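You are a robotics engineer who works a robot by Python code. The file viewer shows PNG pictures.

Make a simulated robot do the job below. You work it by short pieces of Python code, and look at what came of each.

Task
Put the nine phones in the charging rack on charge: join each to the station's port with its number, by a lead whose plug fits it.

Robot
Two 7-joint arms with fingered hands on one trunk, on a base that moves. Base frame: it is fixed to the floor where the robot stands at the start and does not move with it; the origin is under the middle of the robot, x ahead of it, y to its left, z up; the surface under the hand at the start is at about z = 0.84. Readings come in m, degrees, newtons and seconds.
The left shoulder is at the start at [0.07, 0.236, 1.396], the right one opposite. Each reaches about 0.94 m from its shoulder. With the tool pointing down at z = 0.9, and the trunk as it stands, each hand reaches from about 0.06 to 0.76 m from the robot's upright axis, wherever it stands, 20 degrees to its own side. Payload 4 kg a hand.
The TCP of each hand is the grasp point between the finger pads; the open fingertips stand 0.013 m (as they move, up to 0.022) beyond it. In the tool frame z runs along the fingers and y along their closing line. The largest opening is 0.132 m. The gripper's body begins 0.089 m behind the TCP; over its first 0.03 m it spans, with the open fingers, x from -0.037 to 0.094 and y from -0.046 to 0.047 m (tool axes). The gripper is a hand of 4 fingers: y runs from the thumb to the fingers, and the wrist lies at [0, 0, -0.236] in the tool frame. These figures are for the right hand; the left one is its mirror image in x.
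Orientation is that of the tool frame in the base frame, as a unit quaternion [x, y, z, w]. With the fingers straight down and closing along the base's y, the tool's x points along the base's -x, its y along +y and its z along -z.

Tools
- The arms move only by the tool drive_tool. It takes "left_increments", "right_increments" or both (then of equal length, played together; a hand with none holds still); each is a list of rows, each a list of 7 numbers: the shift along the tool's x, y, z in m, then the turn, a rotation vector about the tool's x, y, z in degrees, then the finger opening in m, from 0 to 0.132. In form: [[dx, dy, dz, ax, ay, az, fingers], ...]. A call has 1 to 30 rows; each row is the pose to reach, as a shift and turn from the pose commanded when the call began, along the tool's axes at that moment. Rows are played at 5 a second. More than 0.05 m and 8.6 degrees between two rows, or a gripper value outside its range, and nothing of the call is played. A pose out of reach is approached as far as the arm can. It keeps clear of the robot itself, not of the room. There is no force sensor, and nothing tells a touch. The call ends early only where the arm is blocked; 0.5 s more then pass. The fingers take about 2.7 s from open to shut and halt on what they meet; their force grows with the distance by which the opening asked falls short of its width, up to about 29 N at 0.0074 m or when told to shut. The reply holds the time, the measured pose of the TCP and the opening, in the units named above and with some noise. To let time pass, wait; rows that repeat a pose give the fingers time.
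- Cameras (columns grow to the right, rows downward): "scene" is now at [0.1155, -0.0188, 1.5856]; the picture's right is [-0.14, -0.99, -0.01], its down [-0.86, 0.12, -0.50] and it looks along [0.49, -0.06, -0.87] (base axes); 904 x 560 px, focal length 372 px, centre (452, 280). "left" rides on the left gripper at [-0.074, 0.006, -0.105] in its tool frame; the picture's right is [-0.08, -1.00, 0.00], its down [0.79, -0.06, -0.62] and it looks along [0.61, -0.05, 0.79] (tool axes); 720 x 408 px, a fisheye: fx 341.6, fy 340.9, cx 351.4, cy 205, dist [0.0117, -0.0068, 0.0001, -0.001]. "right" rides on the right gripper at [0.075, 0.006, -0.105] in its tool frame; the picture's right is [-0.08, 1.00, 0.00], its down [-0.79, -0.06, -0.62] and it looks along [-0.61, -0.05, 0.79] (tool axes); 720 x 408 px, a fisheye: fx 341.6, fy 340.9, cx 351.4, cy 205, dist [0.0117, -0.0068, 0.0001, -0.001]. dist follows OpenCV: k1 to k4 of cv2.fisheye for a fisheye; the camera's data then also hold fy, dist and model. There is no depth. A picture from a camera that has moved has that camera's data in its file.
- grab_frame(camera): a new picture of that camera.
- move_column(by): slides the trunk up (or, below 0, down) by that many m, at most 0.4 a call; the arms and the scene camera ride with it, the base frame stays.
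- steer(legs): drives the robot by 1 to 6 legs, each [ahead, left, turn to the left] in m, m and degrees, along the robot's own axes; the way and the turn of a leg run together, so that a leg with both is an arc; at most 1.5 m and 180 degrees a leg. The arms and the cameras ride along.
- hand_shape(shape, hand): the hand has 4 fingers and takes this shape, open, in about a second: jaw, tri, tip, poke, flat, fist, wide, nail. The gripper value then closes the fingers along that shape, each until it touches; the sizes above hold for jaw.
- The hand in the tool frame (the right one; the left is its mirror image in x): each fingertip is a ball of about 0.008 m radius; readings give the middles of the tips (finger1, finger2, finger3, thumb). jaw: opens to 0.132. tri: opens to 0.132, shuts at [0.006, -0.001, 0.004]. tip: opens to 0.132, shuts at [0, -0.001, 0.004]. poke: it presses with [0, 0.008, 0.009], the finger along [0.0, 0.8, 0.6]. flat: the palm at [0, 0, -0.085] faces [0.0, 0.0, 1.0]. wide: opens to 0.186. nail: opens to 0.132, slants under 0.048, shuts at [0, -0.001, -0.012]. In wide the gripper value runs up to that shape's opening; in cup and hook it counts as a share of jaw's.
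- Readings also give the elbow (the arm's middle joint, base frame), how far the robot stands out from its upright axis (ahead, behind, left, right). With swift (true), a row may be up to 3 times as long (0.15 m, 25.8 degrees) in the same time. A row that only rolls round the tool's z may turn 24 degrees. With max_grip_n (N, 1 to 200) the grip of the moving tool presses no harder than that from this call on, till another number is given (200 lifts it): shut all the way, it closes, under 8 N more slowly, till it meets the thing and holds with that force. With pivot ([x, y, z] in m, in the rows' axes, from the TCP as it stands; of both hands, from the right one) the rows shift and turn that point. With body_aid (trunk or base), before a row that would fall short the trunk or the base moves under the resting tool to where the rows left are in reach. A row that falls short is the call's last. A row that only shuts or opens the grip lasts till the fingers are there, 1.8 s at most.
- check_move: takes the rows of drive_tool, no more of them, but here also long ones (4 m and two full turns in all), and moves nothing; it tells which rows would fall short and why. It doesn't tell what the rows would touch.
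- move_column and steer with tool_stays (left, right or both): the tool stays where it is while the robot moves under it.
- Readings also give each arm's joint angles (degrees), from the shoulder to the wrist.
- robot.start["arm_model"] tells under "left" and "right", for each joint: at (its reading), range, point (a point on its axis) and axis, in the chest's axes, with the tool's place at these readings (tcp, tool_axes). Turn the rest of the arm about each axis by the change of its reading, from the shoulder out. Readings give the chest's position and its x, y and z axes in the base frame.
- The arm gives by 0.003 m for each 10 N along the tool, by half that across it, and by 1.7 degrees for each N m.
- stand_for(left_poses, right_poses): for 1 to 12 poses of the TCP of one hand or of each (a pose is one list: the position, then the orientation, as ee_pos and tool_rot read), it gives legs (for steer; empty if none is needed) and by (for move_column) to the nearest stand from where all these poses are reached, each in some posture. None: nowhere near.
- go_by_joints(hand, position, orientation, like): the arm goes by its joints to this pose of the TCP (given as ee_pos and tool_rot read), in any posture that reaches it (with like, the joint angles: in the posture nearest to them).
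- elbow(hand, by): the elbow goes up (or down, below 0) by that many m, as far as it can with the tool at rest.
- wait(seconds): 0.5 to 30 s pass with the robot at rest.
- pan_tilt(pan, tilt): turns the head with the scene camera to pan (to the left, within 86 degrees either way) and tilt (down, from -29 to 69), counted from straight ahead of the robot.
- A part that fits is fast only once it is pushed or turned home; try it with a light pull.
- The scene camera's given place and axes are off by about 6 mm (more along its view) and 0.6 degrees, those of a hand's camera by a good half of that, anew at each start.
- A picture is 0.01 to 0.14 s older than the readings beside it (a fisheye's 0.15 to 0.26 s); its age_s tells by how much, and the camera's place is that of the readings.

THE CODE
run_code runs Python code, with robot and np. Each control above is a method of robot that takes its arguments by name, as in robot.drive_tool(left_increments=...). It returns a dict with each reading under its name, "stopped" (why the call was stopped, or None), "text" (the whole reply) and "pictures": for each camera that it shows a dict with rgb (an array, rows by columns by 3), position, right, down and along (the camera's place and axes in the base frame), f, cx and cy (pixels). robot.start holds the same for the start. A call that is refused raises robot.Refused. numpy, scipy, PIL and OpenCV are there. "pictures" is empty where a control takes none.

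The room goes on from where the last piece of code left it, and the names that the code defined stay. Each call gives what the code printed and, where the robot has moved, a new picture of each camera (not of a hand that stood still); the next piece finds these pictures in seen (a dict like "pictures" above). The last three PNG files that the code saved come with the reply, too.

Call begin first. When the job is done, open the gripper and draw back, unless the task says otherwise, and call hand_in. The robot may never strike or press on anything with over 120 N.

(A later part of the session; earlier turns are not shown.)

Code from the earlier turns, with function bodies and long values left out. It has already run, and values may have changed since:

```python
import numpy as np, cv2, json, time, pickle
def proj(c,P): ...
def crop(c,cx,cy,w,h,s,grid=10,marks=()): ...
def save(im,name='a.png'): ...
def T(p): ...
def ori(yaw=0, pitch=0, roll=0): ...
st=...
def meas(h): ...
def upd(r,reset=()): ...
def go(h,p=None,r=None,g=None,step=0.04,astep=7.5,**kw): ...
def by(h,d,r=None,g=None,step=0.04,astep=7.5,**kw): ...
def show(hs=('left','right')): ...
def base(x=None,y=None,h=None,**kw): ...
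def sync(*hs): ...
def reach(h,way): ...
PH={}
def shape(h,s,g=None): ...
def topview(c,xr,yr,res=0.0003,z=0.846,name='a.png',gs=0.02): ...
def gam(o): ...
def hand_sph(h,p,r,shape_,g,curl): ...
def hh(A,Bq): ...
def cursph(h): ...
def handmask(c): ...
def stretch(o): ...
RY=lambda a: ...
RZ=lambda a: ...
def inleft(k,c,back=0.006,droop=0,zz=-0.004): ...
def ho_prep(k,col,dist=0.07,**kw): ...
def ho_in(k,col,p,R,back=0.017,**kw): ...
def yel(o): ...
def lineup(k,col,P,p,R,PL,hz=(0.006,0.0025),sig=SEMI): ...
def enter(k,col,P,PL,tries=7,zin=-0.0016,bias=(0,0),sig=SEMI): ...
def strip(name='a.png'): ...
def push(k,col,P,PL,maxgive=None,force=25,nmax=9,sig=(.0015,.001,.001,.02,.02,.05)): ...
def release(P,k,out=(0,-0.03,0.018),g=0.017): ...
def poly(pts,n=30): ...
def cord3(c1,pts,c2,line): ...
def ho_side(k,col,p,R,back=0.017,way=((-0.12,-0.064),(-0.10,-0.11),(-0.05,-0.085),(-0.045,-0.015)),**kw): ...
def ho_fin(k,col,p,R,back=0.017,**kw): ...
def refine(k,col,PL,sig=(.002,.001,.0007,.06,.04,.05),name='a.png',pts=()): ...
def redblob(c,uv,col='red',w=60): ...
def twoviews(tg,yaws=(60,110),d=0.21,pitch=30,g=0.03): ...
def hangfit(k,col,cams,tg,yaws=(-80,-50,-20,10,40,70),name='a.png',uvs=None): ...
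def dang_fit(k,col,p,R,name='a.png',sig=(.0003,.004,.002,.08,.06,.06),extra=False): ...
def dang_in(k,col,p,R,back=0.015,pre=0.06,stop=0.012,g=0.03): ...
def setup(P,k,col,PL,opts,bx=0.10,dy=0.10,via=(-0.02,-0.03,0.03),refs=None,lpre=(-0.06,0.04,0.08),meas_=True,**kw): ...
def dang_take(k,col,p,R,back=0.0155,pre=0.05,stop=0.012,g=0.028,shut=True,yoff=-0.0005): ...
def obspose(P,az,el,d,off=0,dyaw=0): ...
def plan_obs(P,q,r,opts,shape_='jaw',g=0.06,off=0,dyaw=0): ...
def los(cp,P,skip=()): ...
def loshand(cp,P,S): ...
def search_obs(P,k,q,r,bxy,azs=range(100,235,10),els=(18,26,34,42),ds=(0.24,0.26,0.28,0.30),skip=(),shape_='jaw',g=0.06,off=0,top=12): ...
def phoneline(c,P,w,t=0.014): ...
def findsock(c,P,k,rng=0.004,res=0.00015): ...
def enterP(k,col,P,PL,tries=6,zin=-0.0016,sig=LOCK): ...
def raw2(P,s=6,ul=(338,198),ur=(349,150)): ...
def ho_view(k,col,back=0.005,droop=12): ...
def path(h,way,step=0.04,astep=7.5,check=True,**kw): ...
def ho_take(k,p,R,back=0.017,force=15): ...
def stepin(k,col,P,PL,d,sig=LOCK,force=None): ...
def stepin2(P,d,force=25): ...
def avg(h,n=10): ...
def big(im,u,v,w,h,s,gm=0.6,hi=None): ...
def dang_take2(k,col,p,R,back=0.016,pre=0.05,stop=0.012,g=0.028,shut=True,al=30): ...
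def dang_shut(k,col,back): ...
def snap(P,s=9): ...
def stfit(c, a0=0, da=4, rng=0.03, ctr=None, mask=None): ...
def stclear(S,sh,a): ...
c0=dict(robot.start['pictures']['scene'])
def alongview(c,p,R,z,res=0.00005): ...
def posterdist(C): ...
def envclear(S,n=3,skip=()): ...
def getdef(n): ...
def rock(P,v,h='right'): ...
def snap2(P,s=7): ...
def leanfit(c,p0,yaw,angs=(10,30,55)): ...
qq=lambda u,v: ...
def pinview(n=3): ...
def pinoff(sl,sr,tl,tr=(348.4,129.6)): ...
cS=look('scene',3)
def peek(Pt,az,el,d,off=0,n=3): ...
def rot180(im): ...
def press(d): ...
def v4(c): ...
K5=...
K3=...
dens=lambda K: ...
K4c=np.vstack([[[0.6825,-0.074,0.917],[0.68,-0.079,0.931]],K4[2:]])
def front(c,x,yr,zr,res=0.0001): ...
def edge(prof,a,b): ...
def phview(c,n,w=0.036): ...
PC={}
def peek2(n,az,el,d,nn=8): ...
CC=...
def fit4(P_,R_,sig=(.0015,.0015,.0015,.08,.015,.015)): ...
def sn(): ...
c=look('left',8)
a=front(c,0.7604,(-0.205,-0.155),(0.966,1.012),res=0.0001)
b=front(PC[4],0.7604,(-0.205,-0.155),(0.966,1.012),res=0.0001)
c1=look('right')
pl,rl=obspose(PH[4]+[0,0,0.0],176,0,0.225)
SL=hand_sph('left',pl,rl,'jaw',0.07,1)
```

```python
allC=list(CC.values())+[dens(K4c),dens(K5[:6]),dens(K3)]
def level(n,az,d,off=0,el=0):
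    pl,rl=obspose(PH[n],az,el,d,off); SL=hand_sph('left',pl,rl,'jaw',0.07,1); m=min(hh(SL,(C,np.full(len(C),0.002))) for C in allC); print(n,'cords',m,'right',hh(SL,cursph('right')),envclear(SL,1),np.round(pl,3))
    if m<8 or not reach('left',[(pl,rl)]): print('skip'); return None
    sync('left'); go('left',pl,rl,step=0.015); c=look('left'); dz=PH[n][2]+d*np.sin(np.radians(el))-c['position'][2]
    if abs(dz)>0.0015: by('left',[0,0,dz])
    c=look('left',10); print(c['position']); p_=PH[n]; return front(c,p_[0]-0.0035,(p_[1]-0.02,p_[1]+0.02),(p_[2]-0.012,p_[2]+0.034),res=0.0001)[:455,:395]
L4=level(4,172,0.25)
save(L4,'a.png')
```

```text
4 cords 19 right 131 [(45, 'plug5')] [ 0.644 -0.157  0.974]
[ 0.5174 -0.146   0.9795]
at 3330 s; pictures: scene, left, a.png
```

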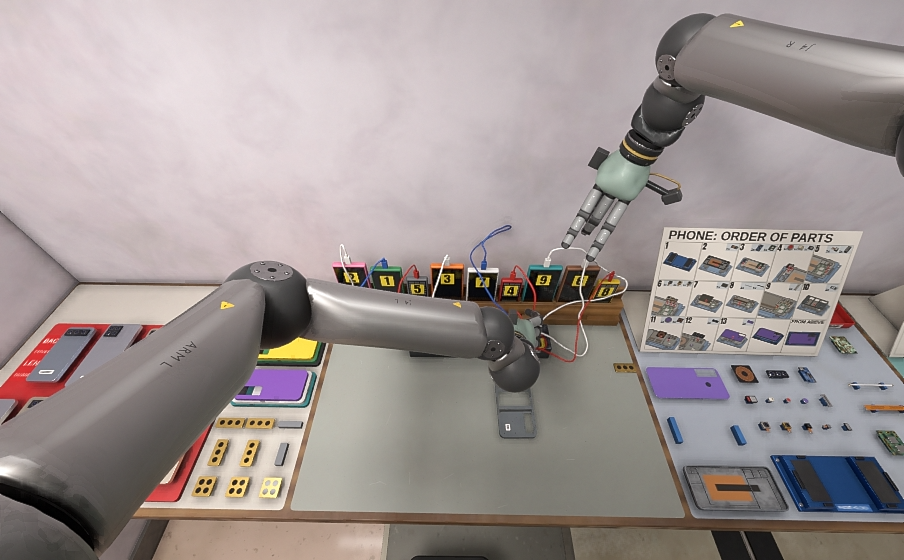

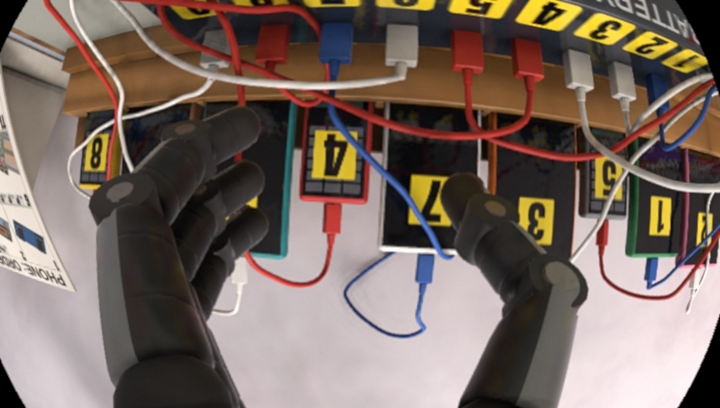

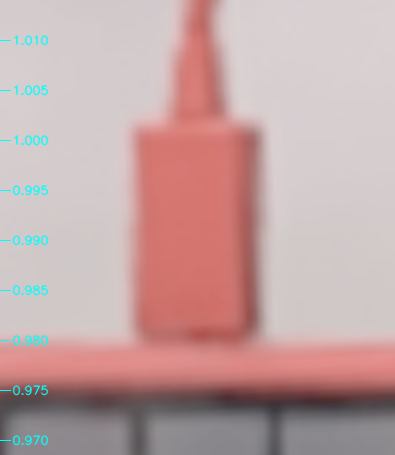

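```python
by('left',[-0.07,0.01,0.03],step=0.015); go('left',(0.53,0.04,1.02),ori(172,-55),step=0.03)
PH[5]=np.array([0.7686,0.0425,0.9803])
L5=level(5,176,0.265,off=-17)
if L5 is None: L5=level(5,176,0.33,off=-10)
save(np.hstack([L4,L5]),'a.png')
```

```text
5 cords 16 right 248 [(83, 'plug1')] [0.629 0.058 1.012]
[0.5071 0.0616 0.9805]
at 3338 s; pictures: scene, left, a.png
```

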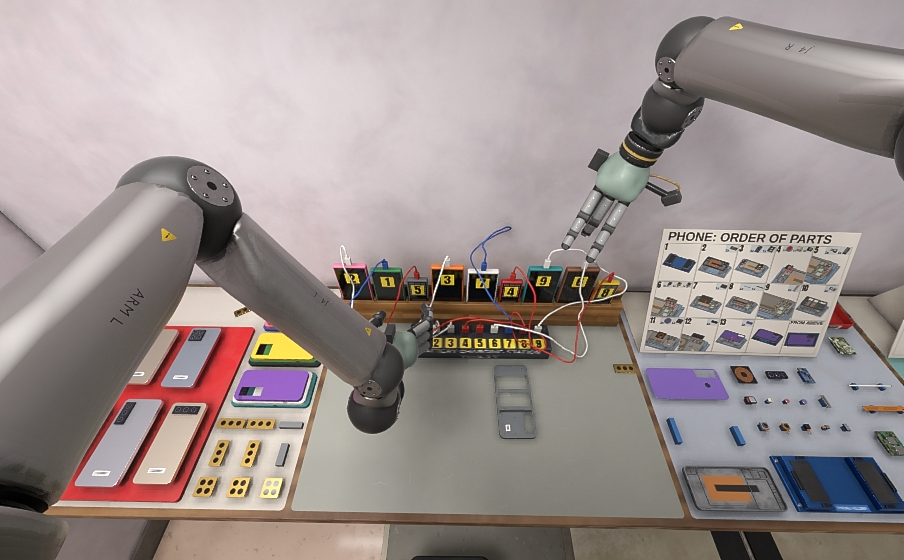

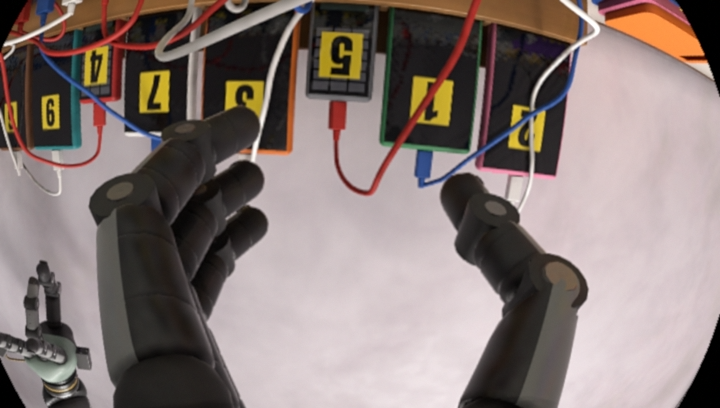

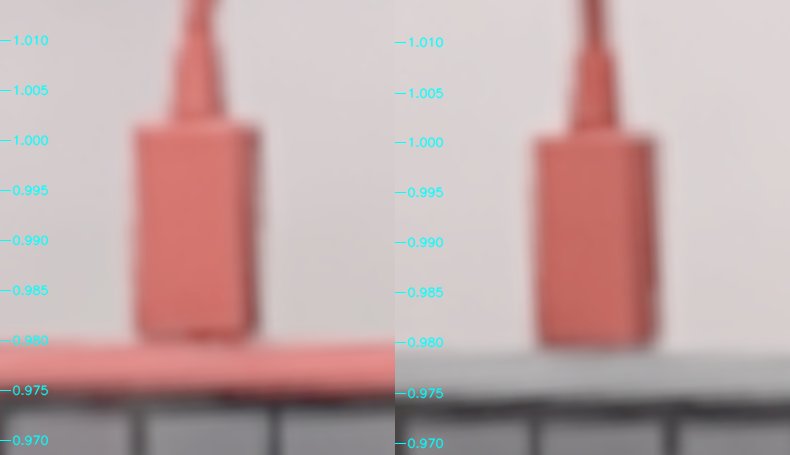

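```python
by('left',[-0.06,0,0.04],step=0.02); go('left',(0.50,0.08,1.14),ori(150,-35),step=0.03)
sync('right'); go('right',(0.54,-0.36,1.19),ori(70,15),step=0.03)
print(base(-0.02,-0.32,0)); sync('left'); sync('right'); print(T(meas('left')[0]),T(meas('right')[0]))
ims=[]
for n,az,d in ((9,172,0.25),(6,160,0.25),(8,172,0.27)):
    pl,rl=obspose(PH[n],az,1,d,-8); SL=hand_sph('left',pl,rl,'jaw',0.07,1); print(n,hh(SL,cursph('right')),envclear(SL,1),np.round(pl,3),round((SL[0][:,2]-SL[1])[SL[0][:,0]>0.58].min(),3))
    sync('left'); go('left',pl,rl,step=0.02); c=look('left',8); PC[n]=c; p_=PH[n]; ims.append(stretch(front(c,p_[0]-0.0035,(p_[1]-0.02,p_[1]+0.02),(p_[2]-0.014,p_[2]+0.032),res=0.0001)[:455,:395]))
save(np.hstack(ims),'a.png')
```

```text
[-0.0169 -0.3278 -0.4   ]
[ 0.4356 -0.2113  1.1392] [ 0.4767 -0.6534  1.1929]
9 341 [(97, 'ph9')] [ 0.643 -0.231  1.041] 1.01
6 317 [(78, 'ph9')] [ 0.648 -0.291  1.04 ] 1.009
8 197 [(109, 'plug9')] [ 0.62  -0.382  0.994] 0.963
at 3353 s; pictures: scene, right, left, a.png
```

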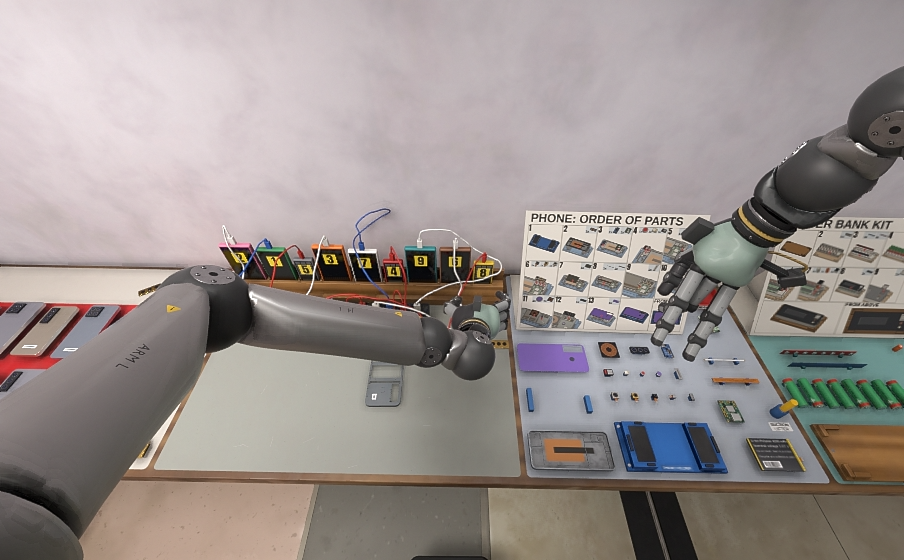

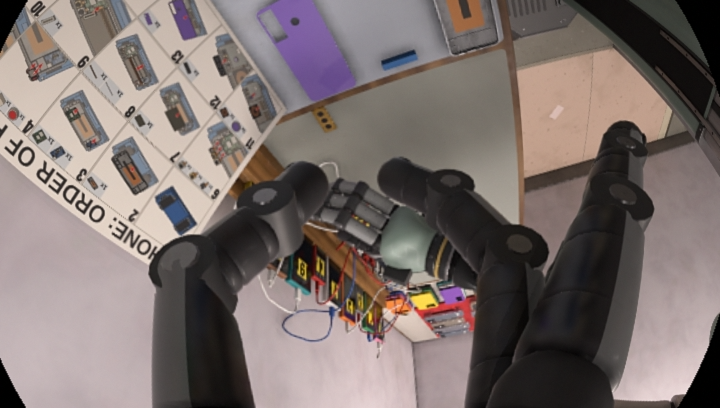

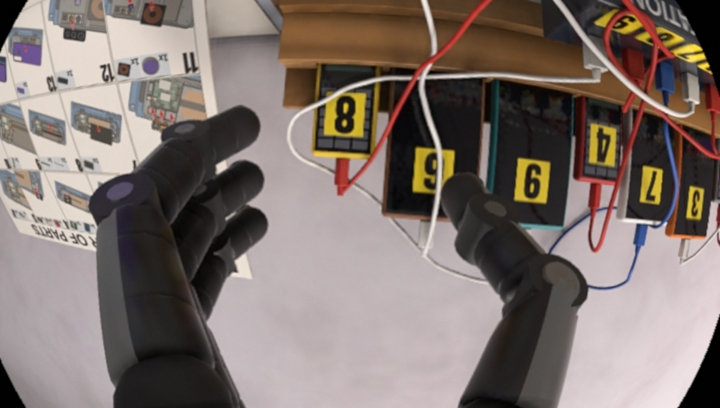

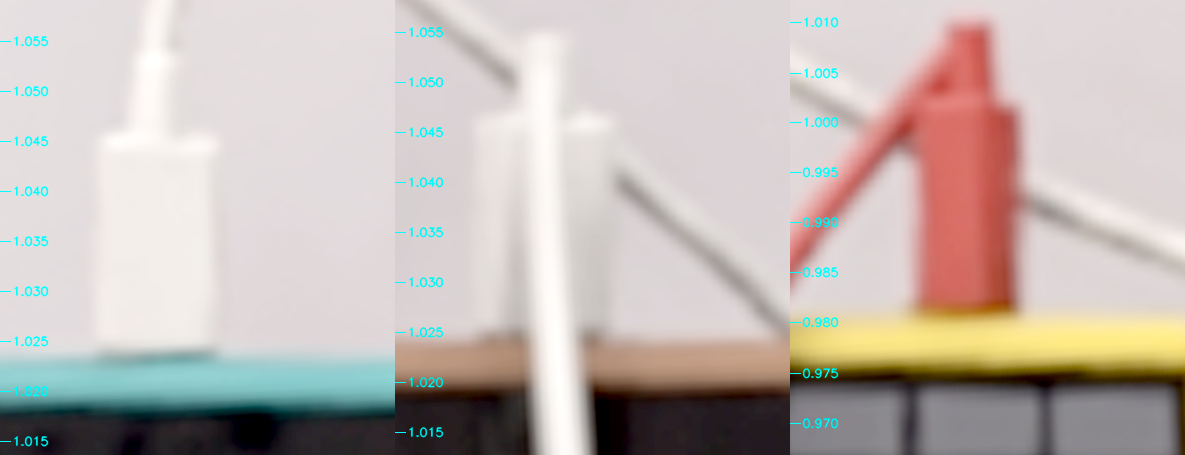

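```python
PH[6]=np.array([0.7607,-0.3365,1.0243]); by('left',[-0.01,0.02,0.05],step=0.02)
ims=[]
for az,d,el in ((148,0.205,0.5),(148,0.205,9),(196,0.215,0.5)):
    pl,rl=obspose(PH[6],az,el,d,-8); SL=hand_sph('left',pl,rl,'jaw',0.07,1); m=min(hh(SL,(C,np.full(len(C),0.002))) for C in allC+[st.cords[6]]); print(m,hh(SL,cursph('right')),envclear(SL,1),np.round(pl,3))
    if m<10 or envclear(SL,1)[0][0]<12 or not reach('left',[(pl,rl)]): print('skip'); continue
    sync('left'); go('left',pl,rl,step=0.015); c=look('left',10); u=proj(c,PH[6]+[0,0,0.010]); ims.append(rot180(stretch(crop(c,u[0],u[1],48,68,9,0)))); print(c['position'])
save(np.hstack(ims),'a.png')
```

```text
17 342 [(20, 'ph9')] [ 0.699 -0.291  1.037]
[ 0.5862 -0.2287  1.0221]
29 337 [(20, 'plug_ph9')] [ 0.701 -0.292  1.048]
[ 0.5883 -0.2287  1.053 ]
65 115 [(52, 'ph6')] [ 0.675 -0.355  1.037]
[ 0.553  -0.3964  1.0241]
at 3361 s; pictures: scene, left, a.png
```

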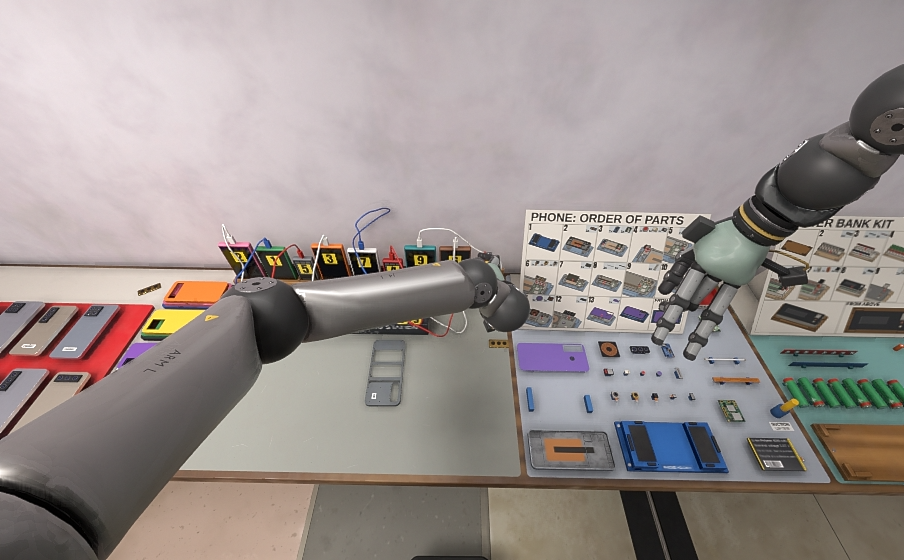

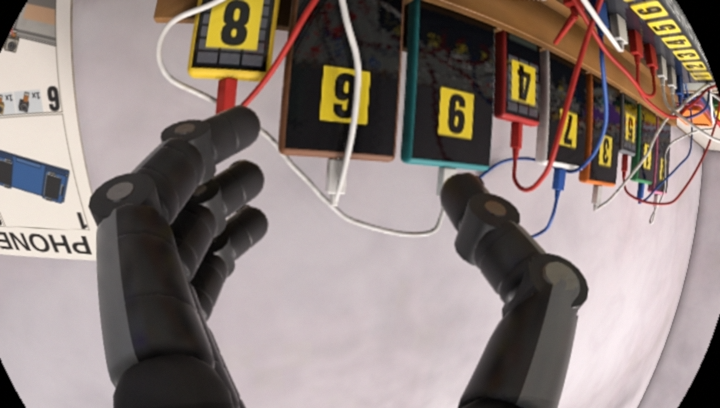

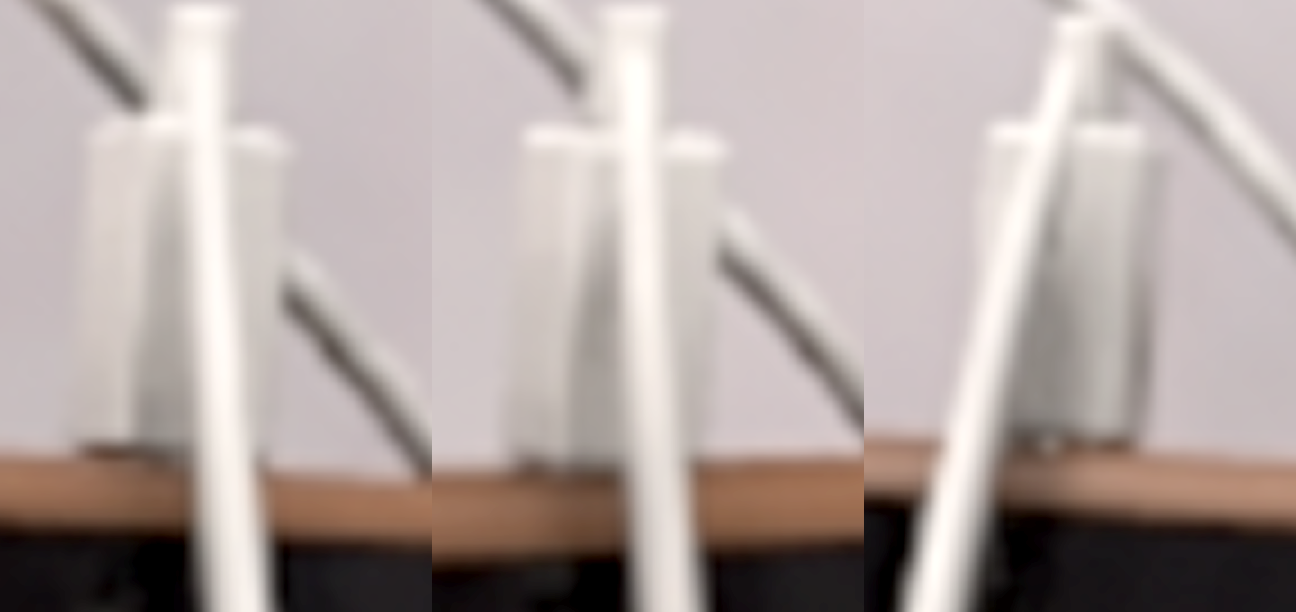

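```python
def profile(c,n,y0,dy=0.0012,x=None):
    p_=PH[n]; zs=np.arange(p_[2]-0.008,p_[2]+0.030,0.00005); Y,Z=np.meshgrid(np.linspace(y0-dy,y0+dy,9),zs); X=np.full(Y.shape,(p_[0] if x is None else x)-0.0035)
    uv=proj(c,np.stack([X,Y,Z],-1).reshape(-1,3)).reshape(Y.shape+(2,)).astype(np.float32); return zs,cv2.remap(c['rgb'].astype(np.float32),uv[...,0],uv[...,1],cv2.INTER_CUBIC).mean(1)
c6=c; import PIL.Image
W=np.full((500,1300,3),255,np.uint8)
for (cc,n,ys,colr) in ((PC[9],9,(-0.0035,0.013,-0.016),(0,150,150)),(c6,6,(-0.002,0.016,-0.016),(160,80,0)),(PC[6],6,(-0.003,0.016,-0.016),(255,0,0))):
    yc=PH[n][1]+(0.004 if n==9 else 0.0025 if cc is PC[6] else 0)
    zs,pr=profile(cc,n,yc+ys[0]); e=[]
    for yy in ys[1:]:
        _,b=profile(cc,n,yc+yy); s=np.abs(b[:,0]-b[:,2]-(b[-1,0]-b[-1,2])); m=(zs>PH[n][2]-0.005)&(zs<PH[n][2]+0.004); g=np.maximum(-np.diff(s),0)*m[1:]; g=np.maximum(g-0.3*g.max(),0); e.append((g*zs[1:]).sum()/g.sum())
    z0=np.mean(e); L=pr.mean(1); print(n,np.round(e,4),np.round(cc['position'],3))
    pts=np.c_[(zs-z0)*1000*35+250,500-(L-L.min())/(L.max()-L.min())*480].astype(np.int32); cv2.polylines(W,[pts],False,colr,1,cv2.LINE_AA)
for mm in range(-5,30): cv2.line(W,(250+35*mm,490),(250+35*mm,500 if mm%5 else 0),(190,190,190)); cv2.putText(W,str(mm),(245+35*mm,485),0,0.35,(0,0,0))
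save(W,'a.png')
```

```text
9 [1.0234 1.0233] [ 0.514 -0.219  1.027]
6 [1.0239 1.0237] [ 0.553 -0.396  1.024]
6 [1.0244 1.0243] [ 0.527 -0.252  1.029]
at 3361 s; pictures: a.png
```

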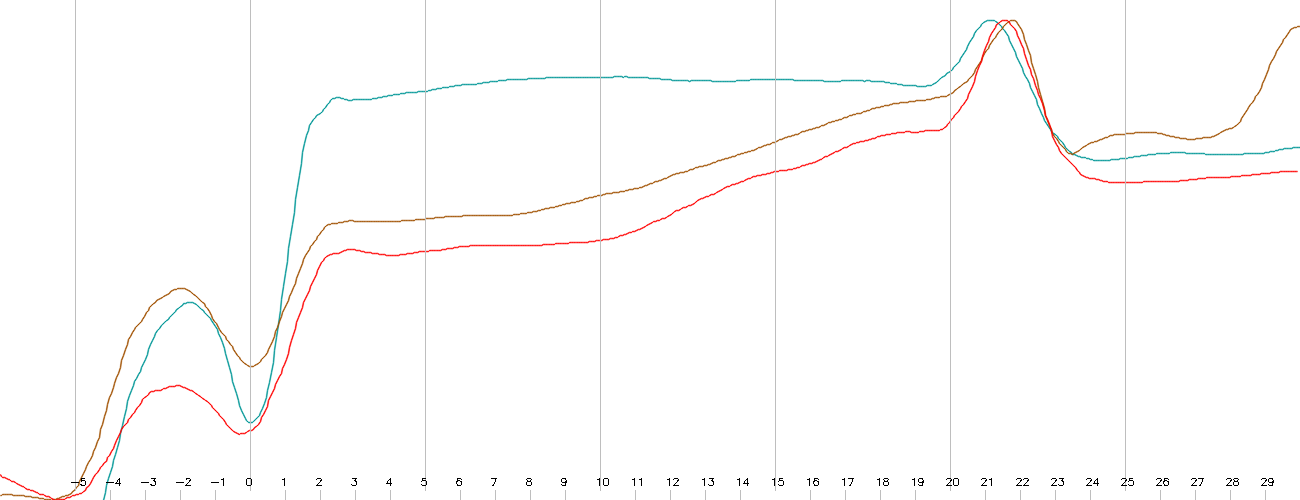

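```python
by('left',[-0.05,0.02,0.04],step=0.02); go('left',g=0.13)
pl,rl=obspose(np.array([0.69,-0.27,0.93]),178,38,0.34); print(np.round(pl,3)); go('left',pl,rl,step=0.025); c=look('left',5); save(rot180(gam(crop(c,350,195,340,260,3.4,0))),'a.png')
print(base(-0.06,-0.06,0)); sync('left')
pl,rl=obspose(np.array([0.68,0.06,0.93]),170,42,0.34); print(np.round(pl,3)); go('left',pl,rl,step=0.025); c=look('left',5); save(rot180(gam(crop(c,350,195,340,260,3.4,0))),'b.png')
```

```text
[ 0.52  -0.258  1.055]
[-0.0609 -0.0611 -0.4   ]
[0.522 0.094 1.067]
at 3371 s; pictures: scene, right, left, a.png, b.png
```

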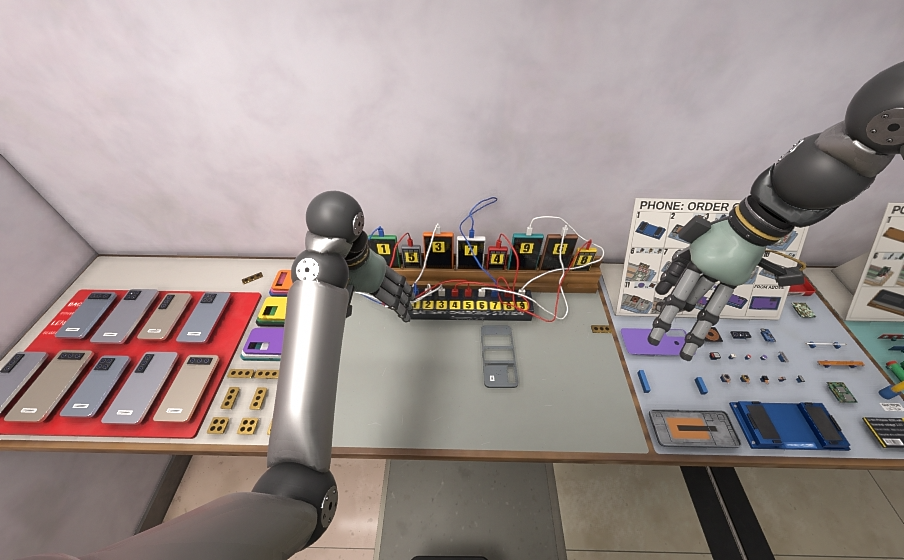

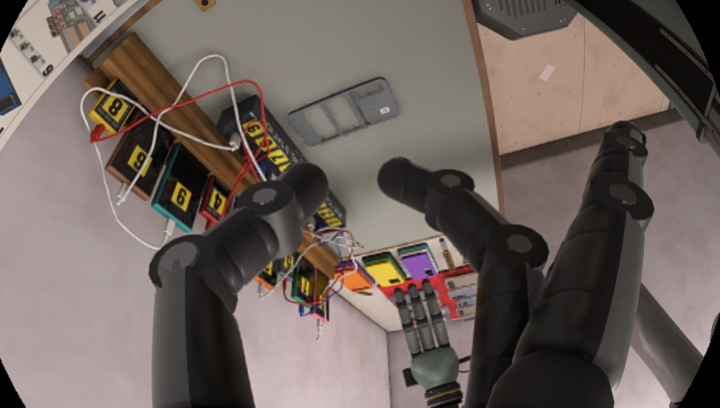

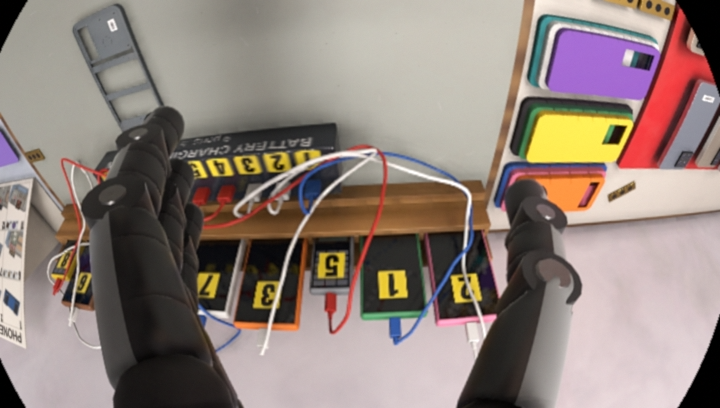

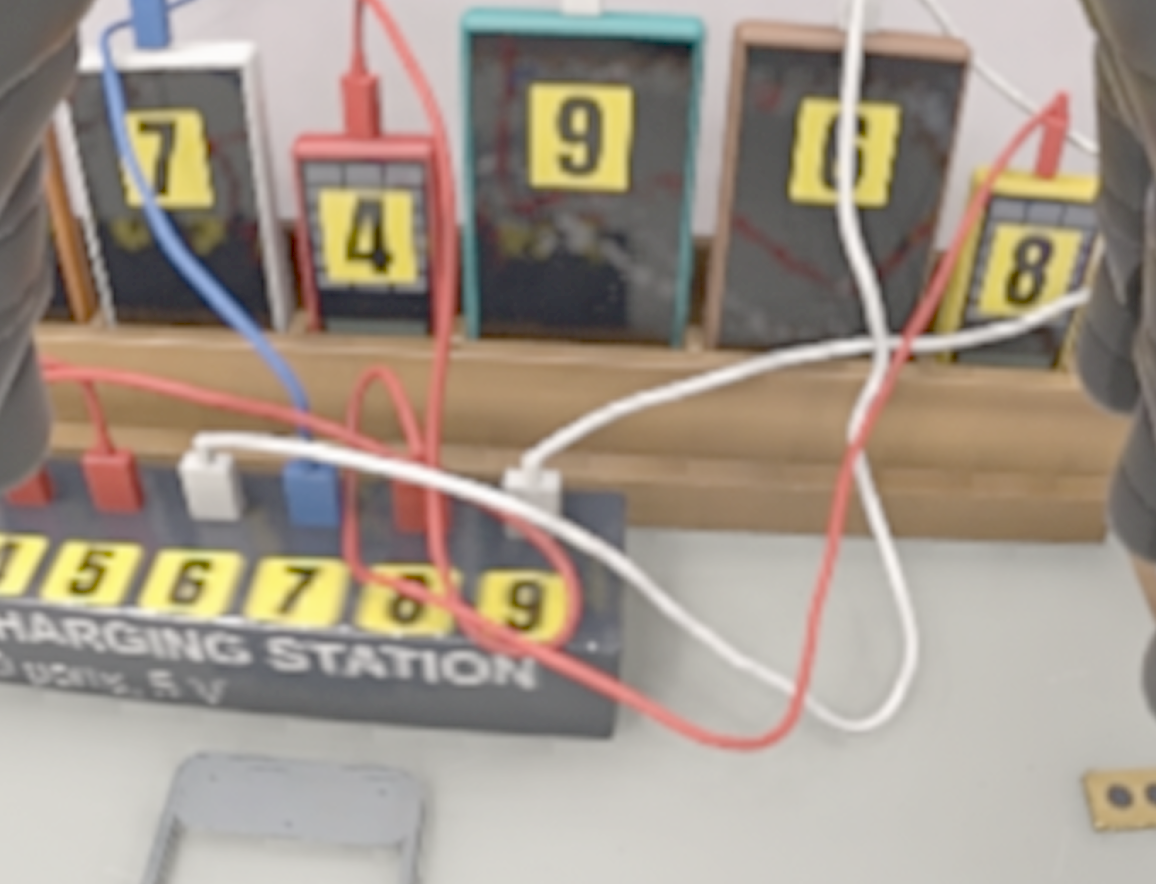

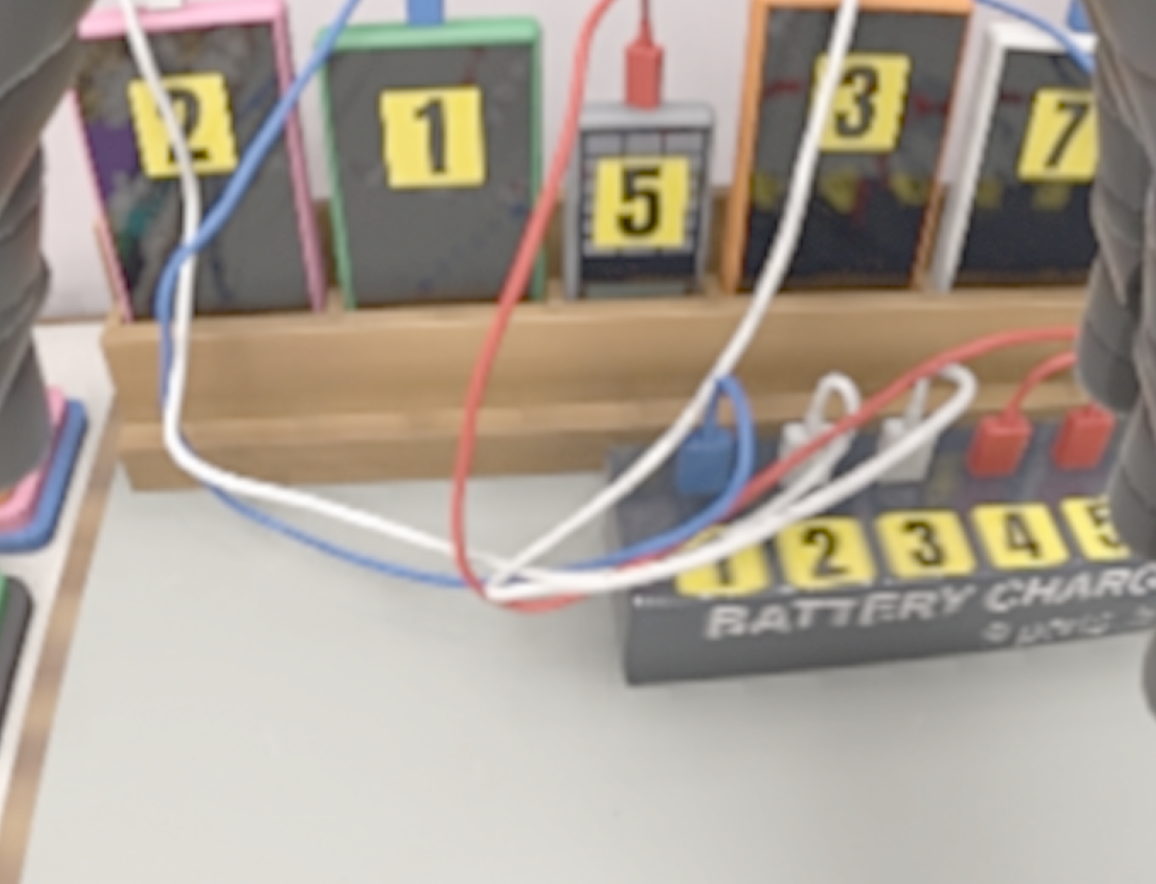

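```python
by('left',[-0.05,0.04,0.06],step=0.025)
for pp,rr in (((0.36,0.30,1.15),ori(90,-10)),((0.40,0.30,1.15),ori(120,-20)),((0.42,0.28,1.15),ori(140,-15))):
    if reach('left',[(pp,rr)]): go('left',pp,rr,step=0.03); print('left',pp); break
shape('right','jaw',0.13); sync('right')
for pp,rr in (((0.36,-0.42,1.15),ori(60,10)),((0.40,-0.42,1.16),ori(70,15))):
    if reach('right',[(pp,rr)]): go('right',pp,rr,step=0.03); print('right',pp); break
print(base(-0.18,-0.04,0)); robot.wait(seconds=3); cS=look('scene',4)
a=topview(c0,(0.28,0.88),(-0.95,0.75),res=0.0013,z=0.848,name=None,gs=0.1); b=topview(cS,(0.28,0.88),(-0.95,0.75),res=0.0013,z=0.848,name=None,gs=0.1)
save(np.vstack([a,b]),'a.png'); print(stfit(cS,1,4,0.016,(0.66,-0.11))); show()
```

```text
Traceback (most recent call last):
  File "code549", line 1, in <module>
    by('left',[-0.05,0.04,0.06],step=0.025)
    ~~^^^^^^^^^^^^^^^^^^^^^^^^^^^^^^^^^^^^^
RuntimeError: left hand would fall short: row 1 (row 1: joint 6 at its end (1 is at the shoulder); short by 0.086 m and 0.0 degrees; another posture of the arm reaches the last pose; with body_aid the robot looks for a place from which the rows are in reach)
left fingertips at the last pose, as now bent (base frame): [[0.436, -0.063, 1.119], [0.457, -0.073, 1.122], [0.477, -0.083, 1.126], [0.523, 0.058, 1.124]]
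at 3371 s; pictures: scene
```

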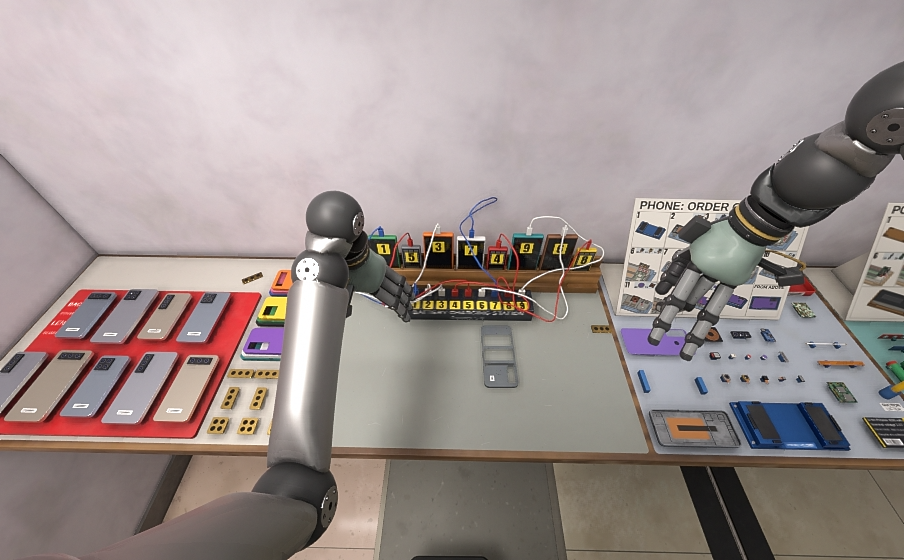

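```python
print(base(-0.17,-0.05,0)); sync('left'); sync('right'); show()
p_=T(meas('left')[0])
for pp,rr in ((p_+[0,0,0.04],ori(165,-40)),(p_+[0.02,0,0.04],ori(160,-45)),(p_+[0.02,0,0.02],ori(170,-50))):
    if reach('left',[(pp,rr)]): go('left',pp,rr,step=0.03); print('left',pp); break
try: upd(robot.elbow(hand='left',by=0.15))
except Exception as e: print(e)
sync('left')
for pp,rr in (((0.36,0.33,1.15),ori(100,-15)),((0.38,0.33,1.15),ori(120,-25)),((0.40,0.30,1.15),ori(140,-35))):
    if reach('left',[(pp,rr)]): go('left',pp,rr,step=0.03); print('left',pp); break
shape('right','jaw',0.13); show()
```

```text
[-0.1774 -0.0477 -0.2   ]
left T [0.4094 0.1025 1.0673] err mm [0. 0. 0.] deg [0. 0. 0.] gap 0.131 J [22.3, -8.0, -2.2, 102.3, -12.8, -115.3, -84.2] elb [0.06 0.14 1.12]
right T [ 0.3207 -0.374   1.1926] err mm [0. 0. 0.] deg [0. 0. 0.] gap 0.017 J [117.7, 67.1, -112.2, 110.8, -75.9, 17.7, -25.1] elb [ 0.05 -0.59  1.5 ]
left [0.4094 0.1025 1.1073]
left T [0.4062 0.1061 1.1084] err mm [-0.2 -0.2  0.3] deg [-0.   0.2 -0. ] gap 0.131 J [17.4, 10.3, -29.4, 119.9, 78.3, -96.1, -148.6] elb [0.03 0.23 1.11]
right T [ 0.3221 -0.3733  1.1913] err mm [ 1.5  0.7 -1.3] deg [-0.1  0.1  0. ] gap 0.1297 J [117.7, 67.1, -112.2, 110.8, -75.8, 17.7, -25.0] elb [ 0.05 -0.59  1.49]
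at 3380 s; pictures: scene, right, left
```

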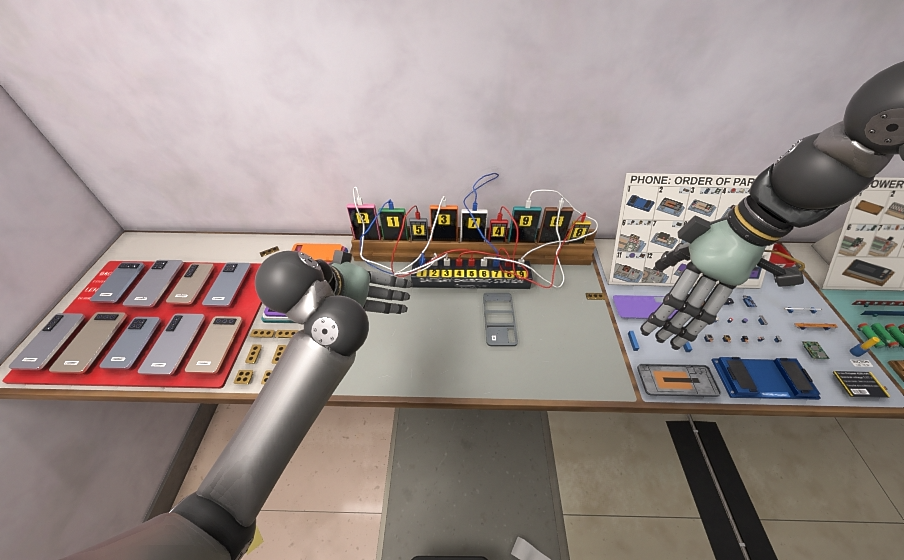

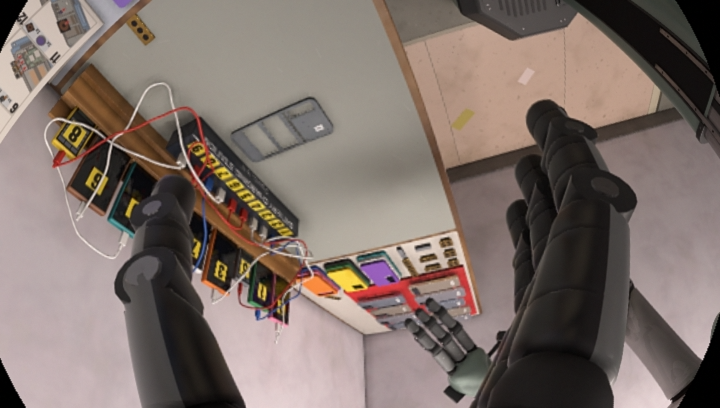

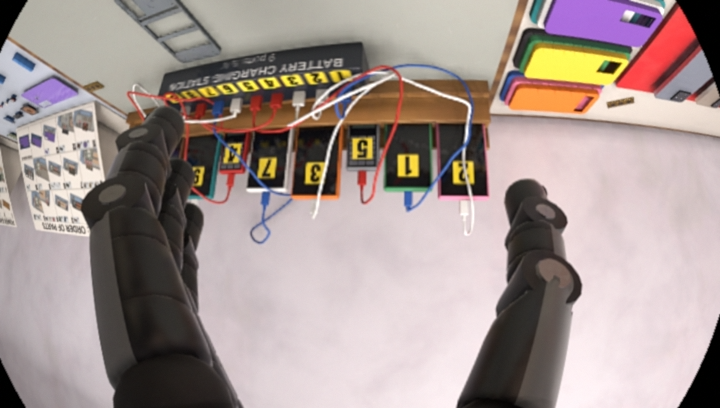

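```python
robot.wait(seconds=4); cS=look('scene',4)
a=topview(c0,(0.28,0.88),(-0.95,0.75),res=0.0013,z=0.848,name=None,gs=0.1); b=topview(cS,(0.28,0.88),(-0.95,0.75),res=0.0013,z=0.848,name=None,gs=0.1)
save(np.vstack([a,b]),'a.png'); print(stfit(cS,1,4,0.016,(0.66,-0.11)))
save(np.vstack([c0['rgb'],cS['rgb']]),'b.png')
```

```text
(0.6175568699836731, array([0.004, 0.002]), np.float64(0.5))
at 3384 s; pictures: scene, a.png, b.png
```

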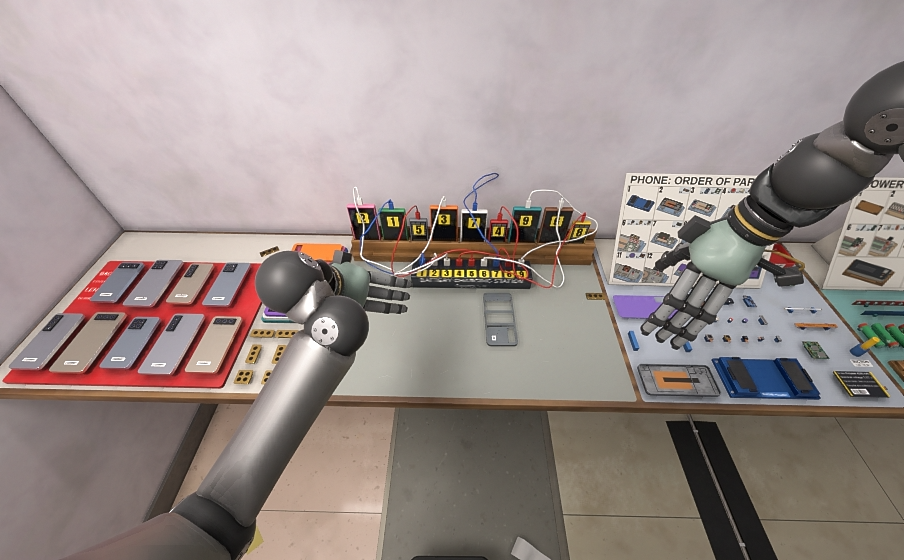

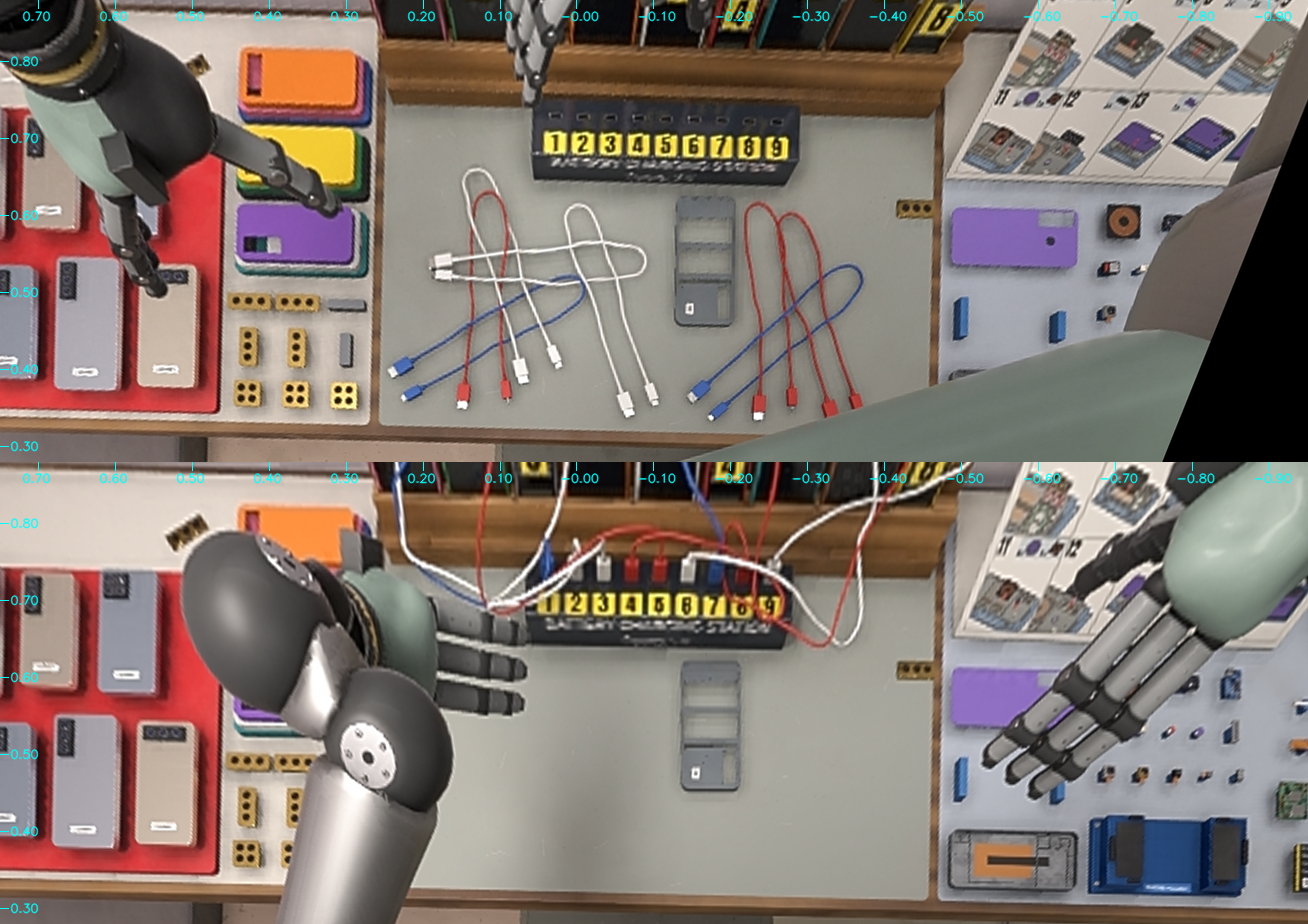

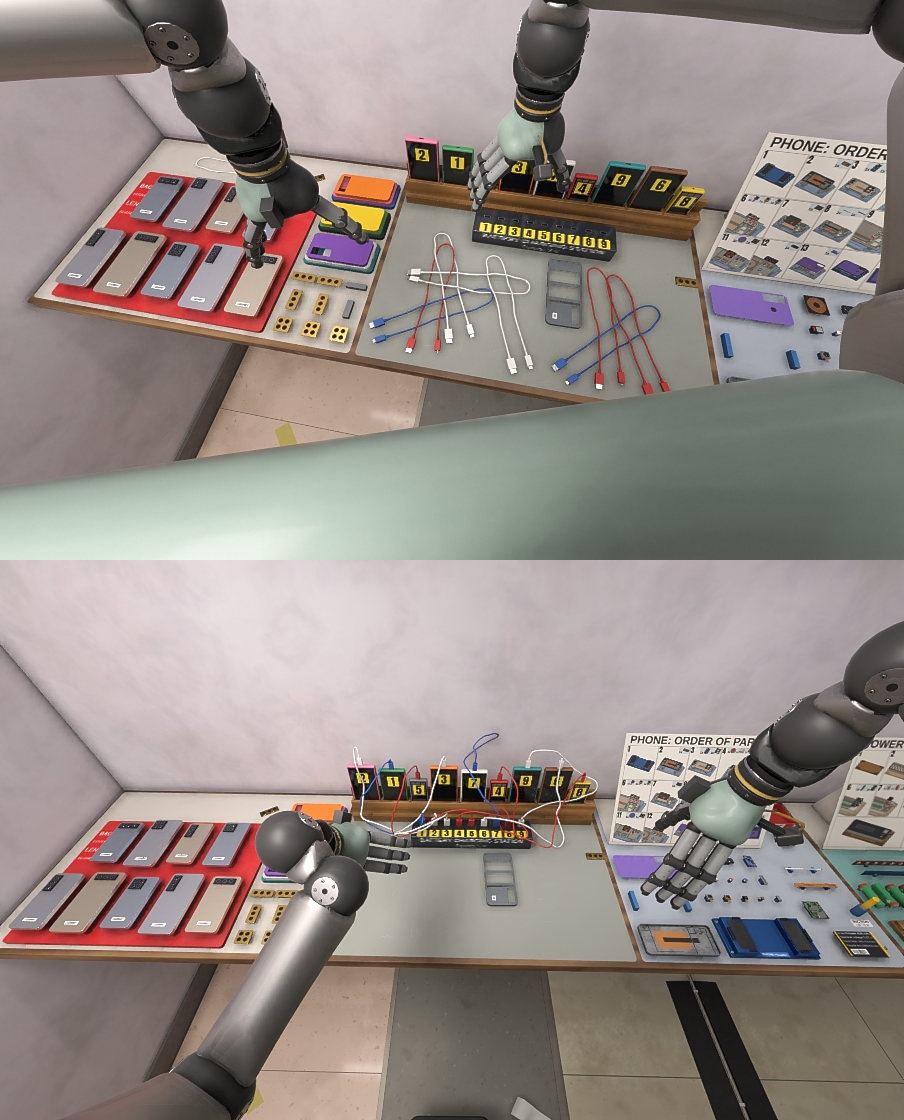

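Request:
hand_in()

```text
Handed in.
```

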